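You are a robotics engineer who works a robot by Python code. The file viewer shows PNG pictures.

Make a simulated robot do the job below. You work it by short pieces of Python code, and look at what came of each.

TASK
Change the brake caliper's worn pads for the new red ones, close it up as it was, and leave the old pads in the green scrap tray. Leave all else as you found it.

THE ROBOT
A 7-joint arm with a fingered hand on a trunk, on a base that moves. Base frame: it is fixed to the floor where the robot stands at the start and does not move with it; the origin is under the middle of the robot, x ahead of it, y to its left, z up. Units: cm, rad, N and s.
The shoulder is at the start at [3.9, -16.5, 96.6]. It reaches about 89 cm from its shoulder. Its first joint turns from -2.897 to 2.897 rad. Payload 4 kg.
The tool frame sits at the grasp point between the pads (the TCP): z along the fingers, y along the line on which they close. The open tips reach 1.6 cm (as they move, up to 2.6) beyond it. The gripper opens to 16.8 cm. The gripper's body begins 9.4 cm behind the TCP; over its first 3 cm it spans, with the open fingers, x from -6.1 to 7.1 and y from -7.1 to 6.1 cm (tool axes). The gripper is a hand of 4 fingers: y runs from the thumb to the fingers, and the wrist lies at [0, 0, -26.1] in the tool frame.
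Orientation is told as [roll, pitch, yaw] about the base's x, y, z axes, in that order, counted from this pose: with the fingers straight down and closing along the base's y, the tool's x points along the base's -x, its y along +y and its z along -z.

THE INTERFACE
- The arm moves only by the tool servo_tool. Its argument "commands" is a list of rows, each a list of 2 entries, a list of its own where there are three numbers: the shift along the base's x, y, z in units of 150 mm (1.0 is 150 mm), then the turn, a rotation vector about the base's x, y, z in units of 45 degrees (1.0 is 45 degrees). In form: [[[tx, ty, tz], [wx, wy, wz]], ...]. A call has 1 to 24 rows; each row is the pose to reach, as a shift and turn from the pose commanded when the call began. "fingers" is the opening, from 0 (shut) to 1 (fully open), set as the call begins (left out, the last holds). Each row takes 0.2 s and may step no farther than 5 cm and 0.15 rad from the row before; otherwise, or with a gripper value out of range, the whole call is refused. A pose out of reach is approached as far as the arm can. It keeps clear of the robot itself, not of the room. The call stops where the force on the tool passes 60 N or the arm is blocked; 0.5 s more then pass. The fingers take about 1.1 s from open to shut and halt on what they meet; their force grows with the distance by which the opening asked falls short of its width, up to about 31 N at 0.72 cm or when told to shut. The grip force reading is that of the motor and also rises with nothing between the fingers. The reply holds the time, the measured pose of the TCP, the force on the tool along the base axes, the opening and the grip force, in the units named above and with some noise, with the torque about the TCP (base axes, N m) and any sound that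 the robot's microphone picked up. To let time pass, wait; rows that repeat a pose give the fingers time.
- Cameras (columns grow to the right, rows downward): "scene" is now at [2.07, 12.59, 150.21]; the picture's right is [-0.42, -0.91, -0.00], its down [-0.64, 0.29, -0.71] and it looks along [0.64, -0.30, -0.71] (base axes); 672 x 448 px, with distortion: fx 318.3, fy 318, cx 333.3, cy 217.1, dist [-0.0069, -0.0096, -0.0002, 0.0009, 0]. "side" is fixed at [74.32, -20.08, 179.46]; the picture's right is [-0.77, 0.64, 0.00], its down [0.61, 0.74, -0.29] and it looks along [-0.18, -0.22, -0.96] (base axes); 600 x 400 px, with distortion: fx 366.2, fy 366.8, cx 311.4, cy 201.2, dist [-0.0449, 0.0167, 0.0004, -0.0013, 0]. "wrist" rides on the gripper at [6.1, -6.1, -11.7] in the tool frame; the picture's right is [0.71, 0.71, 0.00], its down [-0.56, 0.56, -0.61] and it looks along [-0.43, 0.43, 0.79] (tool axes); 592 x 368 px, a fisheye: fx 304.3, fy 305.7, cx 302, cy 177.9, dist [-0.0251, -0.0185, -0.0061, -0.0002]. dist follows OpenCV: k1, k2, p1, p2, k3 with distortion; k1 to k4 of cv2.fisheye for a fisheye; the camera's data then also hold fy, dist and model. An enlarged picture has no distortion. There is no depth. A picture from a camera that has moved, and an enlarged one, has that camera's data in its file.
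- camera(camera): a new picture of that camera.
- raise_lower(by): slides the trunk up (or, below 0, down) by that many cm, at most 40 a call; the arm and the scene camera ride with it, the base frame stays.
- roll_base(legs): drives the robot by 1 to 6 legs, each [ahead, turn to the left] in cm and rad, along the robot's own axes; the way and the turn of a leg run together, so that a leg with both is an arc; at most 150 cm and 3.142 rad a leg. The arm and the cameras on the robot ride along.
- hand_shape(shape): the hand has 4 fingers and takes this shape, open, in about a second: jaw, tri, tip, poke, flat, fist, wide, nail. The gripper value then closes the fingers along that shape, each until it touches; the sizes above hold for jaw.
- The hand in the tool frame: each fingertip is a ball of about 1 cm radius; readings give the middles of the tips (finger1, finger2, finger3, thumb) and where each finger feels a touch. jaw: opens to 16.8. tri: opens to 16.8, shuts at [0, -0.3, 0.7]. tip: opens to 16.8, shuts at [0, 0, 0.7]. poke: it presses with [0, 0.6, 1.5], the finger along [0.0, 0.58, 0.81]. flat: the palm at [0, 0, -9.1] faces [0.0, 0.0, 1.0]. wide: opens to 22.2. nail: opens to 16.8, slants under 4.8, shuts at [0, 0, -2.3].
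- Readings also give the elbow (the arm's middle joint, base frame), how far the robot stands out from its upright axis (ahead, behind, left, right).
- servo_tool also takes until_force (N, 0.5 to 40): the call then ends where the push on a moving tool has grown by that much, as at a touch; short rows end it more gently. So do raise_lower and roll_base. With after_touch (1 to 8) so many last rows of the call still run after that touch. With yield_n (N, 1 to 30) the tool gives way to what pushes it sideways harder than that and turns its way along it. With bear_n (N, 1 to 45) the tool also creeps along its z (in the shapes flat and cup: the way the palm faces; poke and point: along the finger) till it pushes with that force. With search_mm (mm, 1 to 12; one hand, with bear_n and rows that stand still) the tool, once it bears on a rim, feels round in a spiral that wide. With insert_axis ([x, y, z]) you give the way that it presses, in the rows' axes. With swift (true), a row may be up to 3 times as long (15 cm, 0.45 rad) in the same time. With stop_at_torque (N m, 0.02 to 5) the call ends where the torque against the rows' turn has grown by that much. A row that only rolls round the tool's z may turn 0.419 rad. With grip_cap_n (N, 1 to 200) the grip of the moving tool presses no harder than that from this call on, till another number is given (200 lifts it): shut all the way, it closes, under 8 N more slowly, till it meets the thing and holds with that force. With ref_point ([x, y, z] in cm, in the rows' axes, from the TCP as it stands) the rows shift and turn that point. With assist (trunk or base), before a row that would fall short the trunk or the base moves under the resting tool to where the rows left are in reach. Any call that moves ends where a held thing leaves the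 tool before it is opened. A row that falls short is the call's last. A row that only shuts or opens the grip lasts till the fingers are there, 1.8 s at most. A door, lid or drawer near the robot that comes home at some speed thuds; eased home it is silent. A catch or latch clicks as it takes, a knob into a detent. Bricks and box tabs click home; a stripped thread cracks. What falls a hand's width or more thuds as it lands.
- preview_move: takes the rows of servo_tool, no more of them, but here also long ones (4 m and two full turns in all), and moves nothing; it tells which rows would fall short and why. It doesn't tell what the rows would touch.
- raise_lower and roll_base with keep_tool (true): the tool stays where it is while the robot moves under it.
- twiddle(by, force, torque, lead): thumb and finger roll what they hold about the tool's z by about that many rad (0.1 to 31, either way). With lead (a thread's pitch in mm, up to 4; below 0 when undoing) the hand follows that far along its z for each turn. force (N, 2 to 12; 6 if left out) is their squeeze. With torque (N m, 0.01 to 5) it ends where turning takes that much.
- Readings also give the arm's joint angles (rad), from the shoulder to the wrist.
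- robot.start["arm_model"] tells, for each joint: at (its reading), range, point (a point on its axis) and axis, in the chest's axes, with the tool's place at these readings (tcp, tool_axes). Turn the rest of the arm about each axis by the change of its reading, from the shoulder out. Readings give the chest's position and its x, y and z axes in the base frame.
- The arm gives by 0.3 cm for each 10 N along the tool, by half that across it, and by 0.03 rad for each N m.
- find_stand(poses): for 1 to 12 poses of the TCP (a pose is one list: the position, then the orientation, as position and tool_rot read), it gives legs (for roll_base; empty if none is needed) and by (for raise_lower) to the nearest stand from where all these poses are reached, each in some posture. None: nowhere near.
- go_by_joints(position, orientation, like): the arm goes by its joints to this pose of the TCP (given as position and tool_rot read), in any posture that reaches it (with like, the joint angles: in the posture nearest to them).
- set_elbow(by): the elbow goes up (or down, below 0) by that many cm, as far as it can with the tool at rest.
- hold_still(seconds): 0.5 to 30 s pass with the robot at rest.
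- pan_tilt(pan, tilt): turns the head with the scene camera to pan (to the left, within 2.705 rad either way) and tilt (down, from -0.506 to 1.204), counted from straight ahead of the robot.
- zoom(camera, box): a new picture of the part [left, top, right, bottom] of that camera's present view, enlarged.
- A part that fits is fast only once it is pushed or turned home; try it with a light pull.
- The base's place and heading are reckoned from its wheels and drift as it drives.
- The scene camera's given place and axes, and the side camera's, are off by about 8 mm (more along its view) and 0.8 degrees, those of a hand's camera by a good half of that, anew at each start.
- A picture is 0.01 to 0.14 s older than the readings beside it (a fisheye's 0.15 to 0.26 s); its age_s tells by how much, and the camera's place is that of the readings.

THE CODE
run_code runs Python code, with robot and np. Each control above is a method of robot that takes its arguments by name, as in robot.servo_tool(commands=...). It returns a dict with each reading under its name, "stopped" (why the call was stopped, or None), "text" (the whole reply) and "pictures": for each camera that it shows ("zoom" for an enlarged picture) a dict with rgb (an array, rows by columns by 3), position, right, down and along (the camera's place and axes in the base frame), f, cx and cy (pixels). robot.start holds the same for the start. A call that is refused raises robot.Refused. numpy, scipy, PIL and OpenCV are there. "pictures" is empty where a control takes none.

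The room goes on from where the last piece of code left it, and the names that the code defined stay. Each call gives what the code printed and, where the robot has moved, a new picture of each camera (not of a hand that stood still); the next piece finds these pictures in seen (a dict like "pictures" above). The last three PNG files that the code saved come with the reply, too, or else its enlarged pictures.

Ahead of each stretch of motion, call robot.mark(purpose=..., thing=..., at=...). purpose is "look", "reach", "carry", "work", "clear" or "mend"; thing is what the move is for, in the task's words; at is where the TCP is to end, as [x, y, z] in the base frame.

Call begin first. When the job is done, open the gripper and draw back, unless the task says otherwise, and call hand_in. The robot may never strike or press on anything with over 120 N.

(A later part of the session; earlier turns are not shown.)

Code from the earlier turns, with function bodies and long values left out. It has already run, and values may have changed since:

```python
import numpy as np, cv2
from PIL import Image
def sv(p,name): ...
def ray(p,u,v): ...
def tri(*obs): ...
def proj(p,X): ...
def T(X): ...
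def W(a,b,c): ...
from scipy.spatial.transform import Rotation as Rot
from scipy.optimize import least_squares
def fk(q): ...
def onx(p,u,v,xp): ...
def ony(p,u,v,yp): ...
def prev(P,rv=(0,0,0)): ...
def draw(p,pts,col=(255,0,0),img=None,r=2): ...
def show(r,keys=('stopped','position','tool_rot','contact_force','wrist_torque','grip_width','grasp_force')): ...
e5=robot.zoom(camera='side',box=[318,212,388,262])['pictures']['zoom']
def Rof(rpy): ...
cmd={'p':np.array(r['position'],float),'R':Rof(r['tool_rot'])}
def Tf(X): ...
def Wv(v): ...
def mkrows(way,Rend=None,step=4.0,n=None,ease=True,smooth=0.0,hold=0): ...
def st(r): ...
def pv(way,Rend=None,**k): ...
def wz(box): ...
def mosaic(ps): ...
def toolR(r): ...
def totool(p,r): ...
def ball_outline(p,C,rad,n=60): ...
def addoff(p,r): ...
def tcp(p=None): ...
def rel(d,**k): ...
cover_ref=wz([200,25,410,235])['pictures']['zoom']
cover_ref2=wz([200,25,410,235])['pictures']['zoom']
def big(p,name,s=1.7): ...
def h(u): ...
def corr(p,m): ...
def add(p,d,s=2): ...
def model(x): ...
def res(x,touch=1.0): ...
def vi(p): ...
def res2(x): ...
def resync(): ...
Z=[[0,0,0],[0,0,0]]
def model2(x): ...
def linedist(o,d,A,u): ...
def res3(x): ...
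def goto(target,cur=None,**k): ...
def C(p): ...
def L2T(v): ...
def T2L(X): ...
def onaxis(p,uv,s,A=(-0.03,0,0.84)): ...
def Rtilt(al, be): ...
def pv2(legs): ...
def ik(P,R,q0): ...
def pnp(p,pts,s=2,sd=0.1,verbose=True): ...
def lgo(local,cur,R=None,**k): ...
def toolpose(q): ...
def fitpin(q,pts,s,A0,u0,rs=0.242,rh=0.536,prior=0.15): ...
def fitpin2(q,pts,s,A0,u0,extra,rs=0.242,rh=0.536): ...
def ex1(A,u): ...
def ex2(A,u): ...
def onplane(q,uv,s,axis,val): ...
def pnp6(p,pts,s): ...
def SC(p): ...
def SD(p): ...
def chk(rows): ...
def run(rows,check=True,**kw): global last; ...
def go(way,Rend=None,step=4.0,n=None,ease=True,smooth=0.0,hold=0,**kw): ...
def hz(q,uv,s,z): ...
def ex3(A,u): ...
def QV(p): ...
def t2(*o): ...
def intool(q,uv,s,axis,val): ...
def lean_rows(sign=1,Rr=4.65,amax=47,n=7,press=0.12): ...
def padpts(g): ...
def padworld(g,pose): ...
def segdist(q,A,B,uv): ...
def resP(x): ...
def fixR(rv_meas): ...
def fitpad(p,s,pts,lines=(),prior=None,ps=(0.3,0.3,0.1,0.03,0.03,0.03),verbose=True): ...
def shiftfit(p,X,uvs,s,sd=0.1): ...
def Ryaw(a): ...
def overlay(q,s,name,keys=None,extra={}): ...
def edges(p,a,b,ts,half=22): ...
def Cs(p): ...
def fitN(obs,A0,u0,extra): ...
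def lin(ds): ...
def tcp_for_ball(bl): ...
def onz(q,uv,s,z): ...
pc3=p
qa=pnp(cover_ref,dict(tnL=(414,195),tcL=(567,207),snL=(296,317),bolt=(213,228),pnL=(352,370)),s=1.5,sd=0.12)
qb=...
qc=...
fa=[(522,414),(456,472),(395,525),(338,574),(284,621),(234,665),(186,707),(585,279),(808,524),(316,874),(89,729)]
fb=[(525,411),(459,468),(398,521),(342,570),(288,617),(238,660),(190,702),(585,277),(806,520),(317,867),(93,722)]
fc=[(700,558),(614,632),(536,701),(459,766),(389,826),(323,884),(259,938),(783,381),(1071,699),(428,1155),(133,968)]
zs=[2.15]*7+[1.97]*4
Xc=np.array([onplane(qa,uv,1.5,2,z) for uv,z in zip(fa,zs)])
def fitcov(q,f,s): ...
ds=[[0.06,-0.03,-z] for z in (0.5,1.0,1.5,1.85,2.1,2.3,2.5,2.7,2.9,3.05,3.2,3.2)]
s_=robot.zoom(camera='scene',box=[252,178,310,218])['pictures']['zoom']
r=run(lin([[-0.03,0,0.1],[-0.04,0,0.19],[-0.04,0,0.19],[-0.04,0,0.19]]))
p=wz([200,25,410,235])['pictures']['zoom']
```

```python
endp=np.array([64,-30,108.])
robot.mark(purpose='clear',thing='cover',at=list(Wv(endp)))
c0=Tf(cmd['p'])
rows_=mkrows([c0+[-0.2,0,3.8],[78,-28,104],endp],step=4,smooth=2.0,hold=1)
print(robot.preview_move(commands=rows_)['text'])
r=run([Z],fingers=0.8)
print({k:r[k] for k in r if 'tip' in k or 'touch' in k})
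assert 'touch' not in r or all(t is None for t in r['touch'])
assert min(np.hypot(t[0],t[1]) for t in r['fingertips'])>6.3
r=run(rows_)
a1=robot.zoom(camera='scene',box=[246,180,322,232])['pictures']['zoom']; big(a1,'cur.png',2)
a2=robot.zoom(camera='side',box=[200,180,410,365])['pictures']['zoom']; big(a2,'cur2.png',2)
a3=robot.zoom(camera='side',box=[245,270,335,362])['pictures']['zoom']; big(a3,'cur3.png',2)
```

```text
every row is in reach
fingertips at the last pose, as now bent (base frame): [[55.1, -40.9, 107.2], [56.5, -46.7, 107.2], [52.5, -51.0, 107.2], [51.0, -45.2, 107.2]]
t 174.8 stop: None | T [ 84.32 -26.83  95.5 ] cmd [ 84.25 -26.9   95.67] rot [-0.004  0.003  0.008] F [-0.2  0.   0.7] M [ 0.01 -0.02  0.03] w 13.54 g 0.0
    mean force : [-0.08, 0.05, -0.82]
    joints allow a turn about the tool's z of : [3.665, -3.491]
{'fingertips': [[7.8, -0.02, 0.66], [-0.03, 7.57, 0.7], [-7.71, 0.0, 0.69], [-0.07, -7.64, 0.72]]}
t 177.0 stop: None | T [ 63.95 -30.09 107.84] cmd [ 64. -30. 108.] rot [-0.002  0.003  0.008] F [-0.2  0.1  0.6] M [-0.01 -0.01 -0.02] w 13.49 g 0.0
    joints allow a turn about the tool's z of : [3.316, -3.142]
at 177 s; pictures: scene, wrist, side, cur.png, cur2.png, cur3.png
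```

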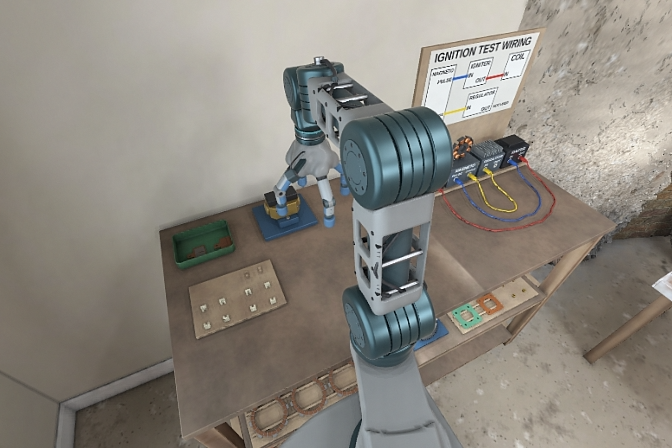

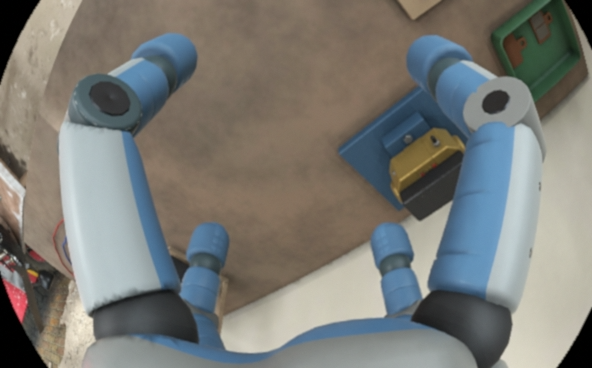

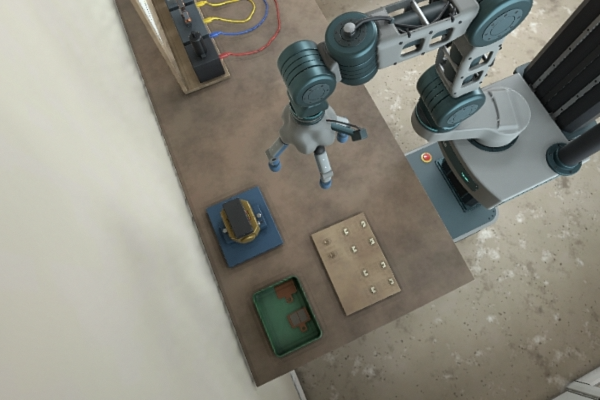

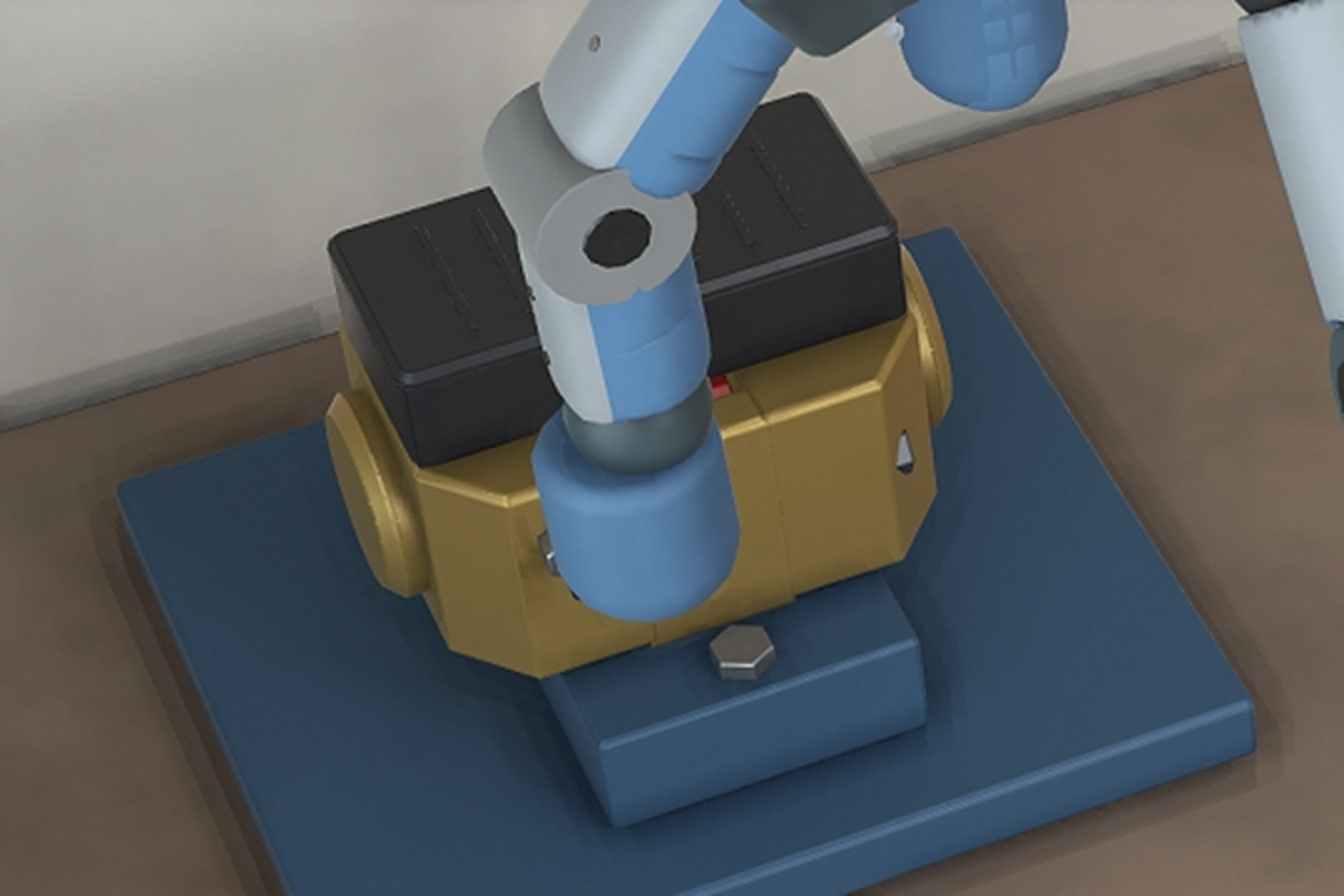

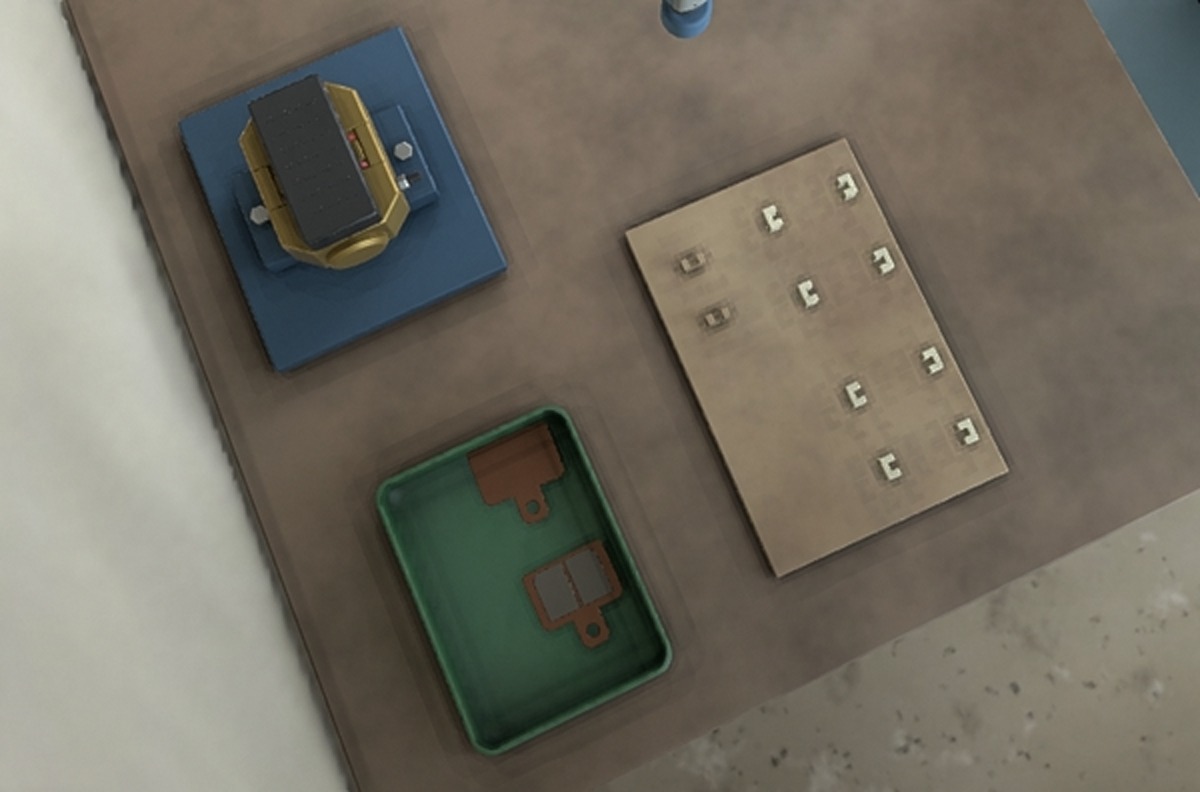

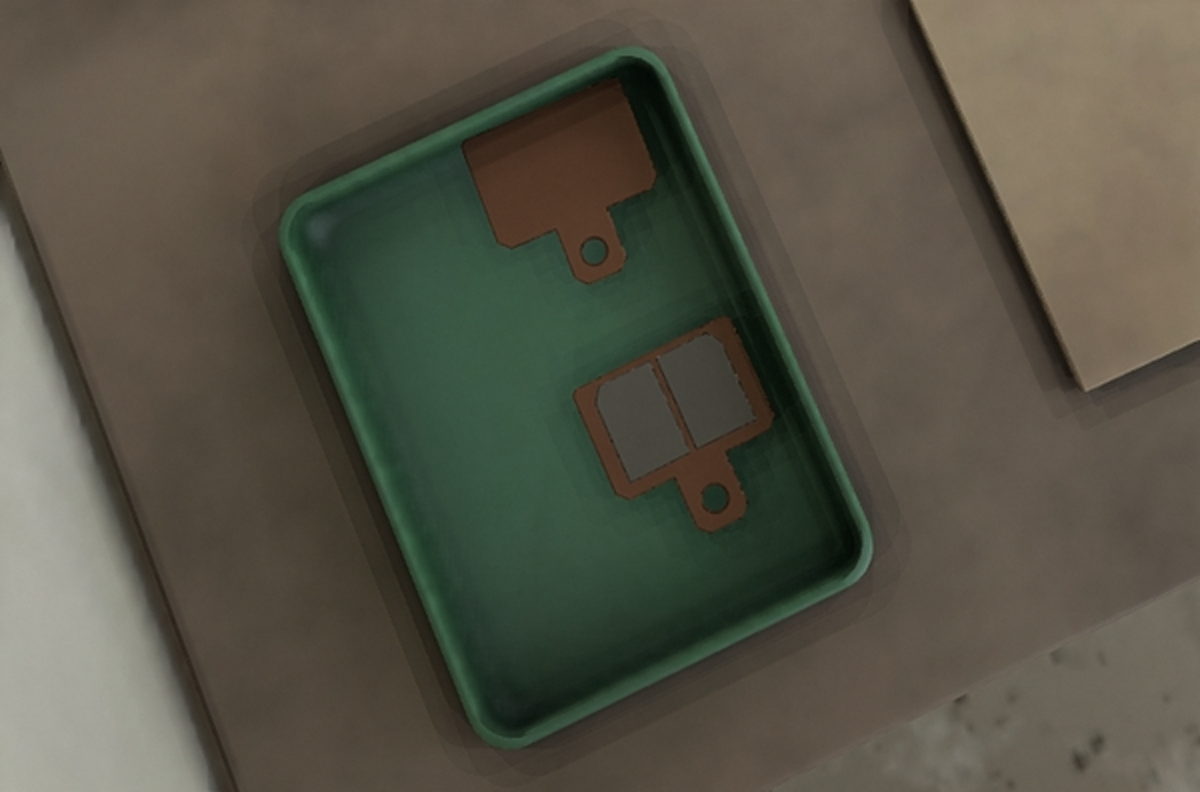

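```python
s0=robot.start['pictures']['side']['rgb']; s1_=robot.camera(camera='side')['pictures']['side']['rgb']
Image.fromarray(cv2.resize(np.hstack([s0[:,100:480],s1_[:,100:480]]),None,fx=2,fy=2,interpolation=cv2.INTER_CUBIC)).save('cur.png')
big(e5,'cur2.png',1.5)
X=np.array([Wv(L2T([0,0,0]))]); print(proj(e5,X))
a4=robot.zoom(camera='side',box=[205,192,277,246])['pictures']['zoom']; big(a4,'cur3.png',1.5)
```

```text
[[-608.32356785   36.73529192]]
at 177 s; pictures: cur.png, cur2.png, cur3.png
```

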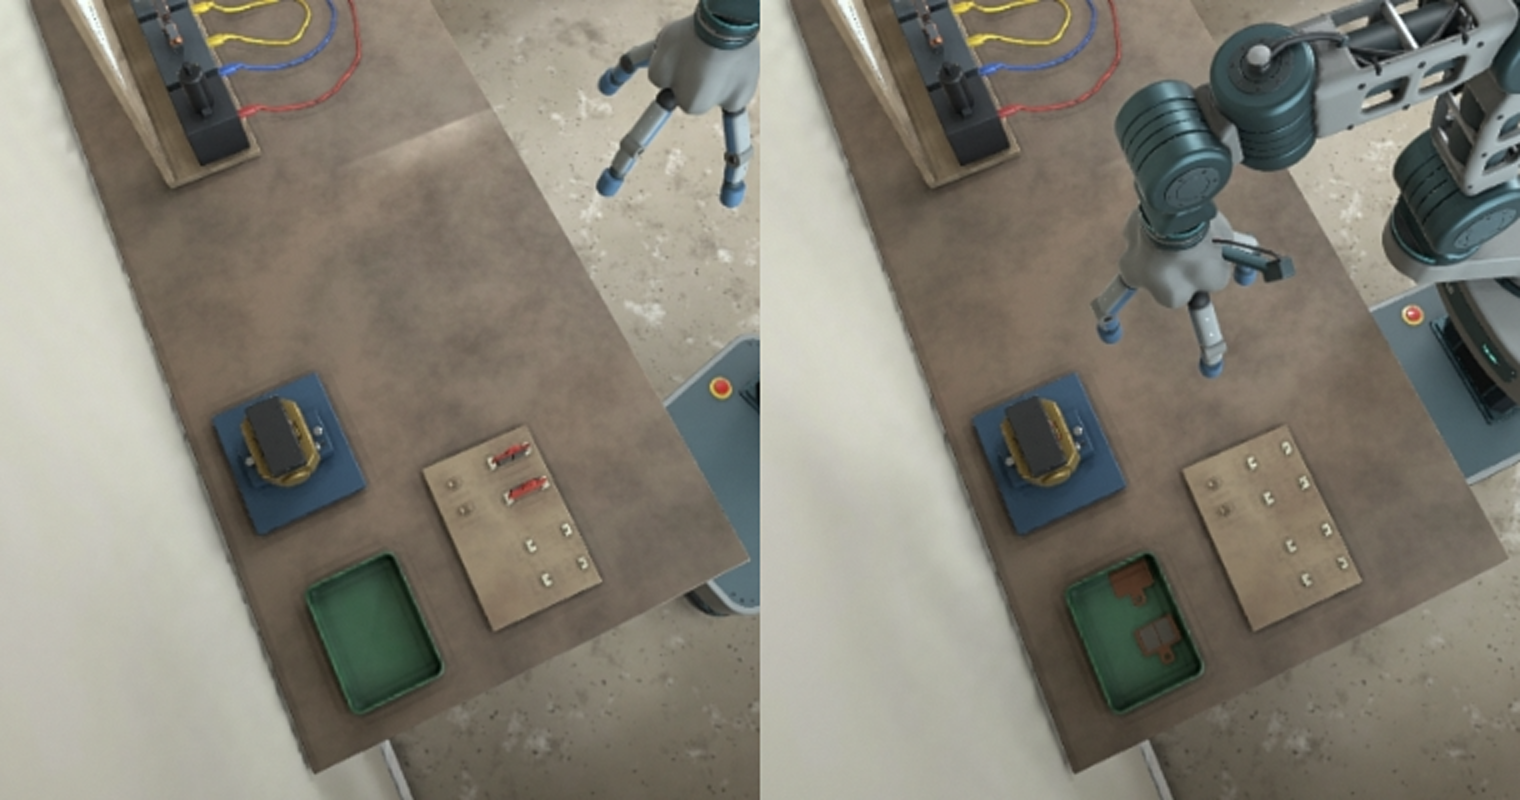

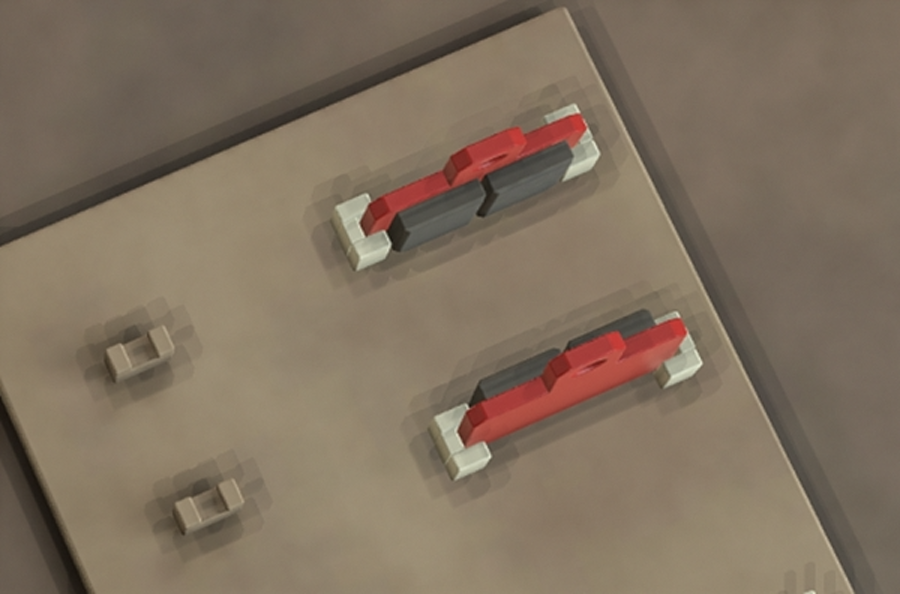

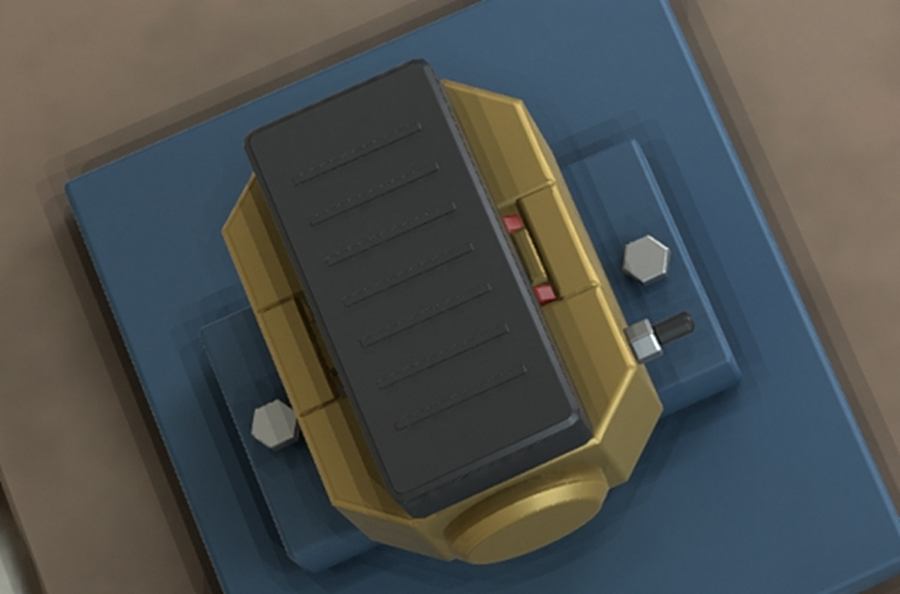

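Request:
hand_in()

```text
Handed in.
```

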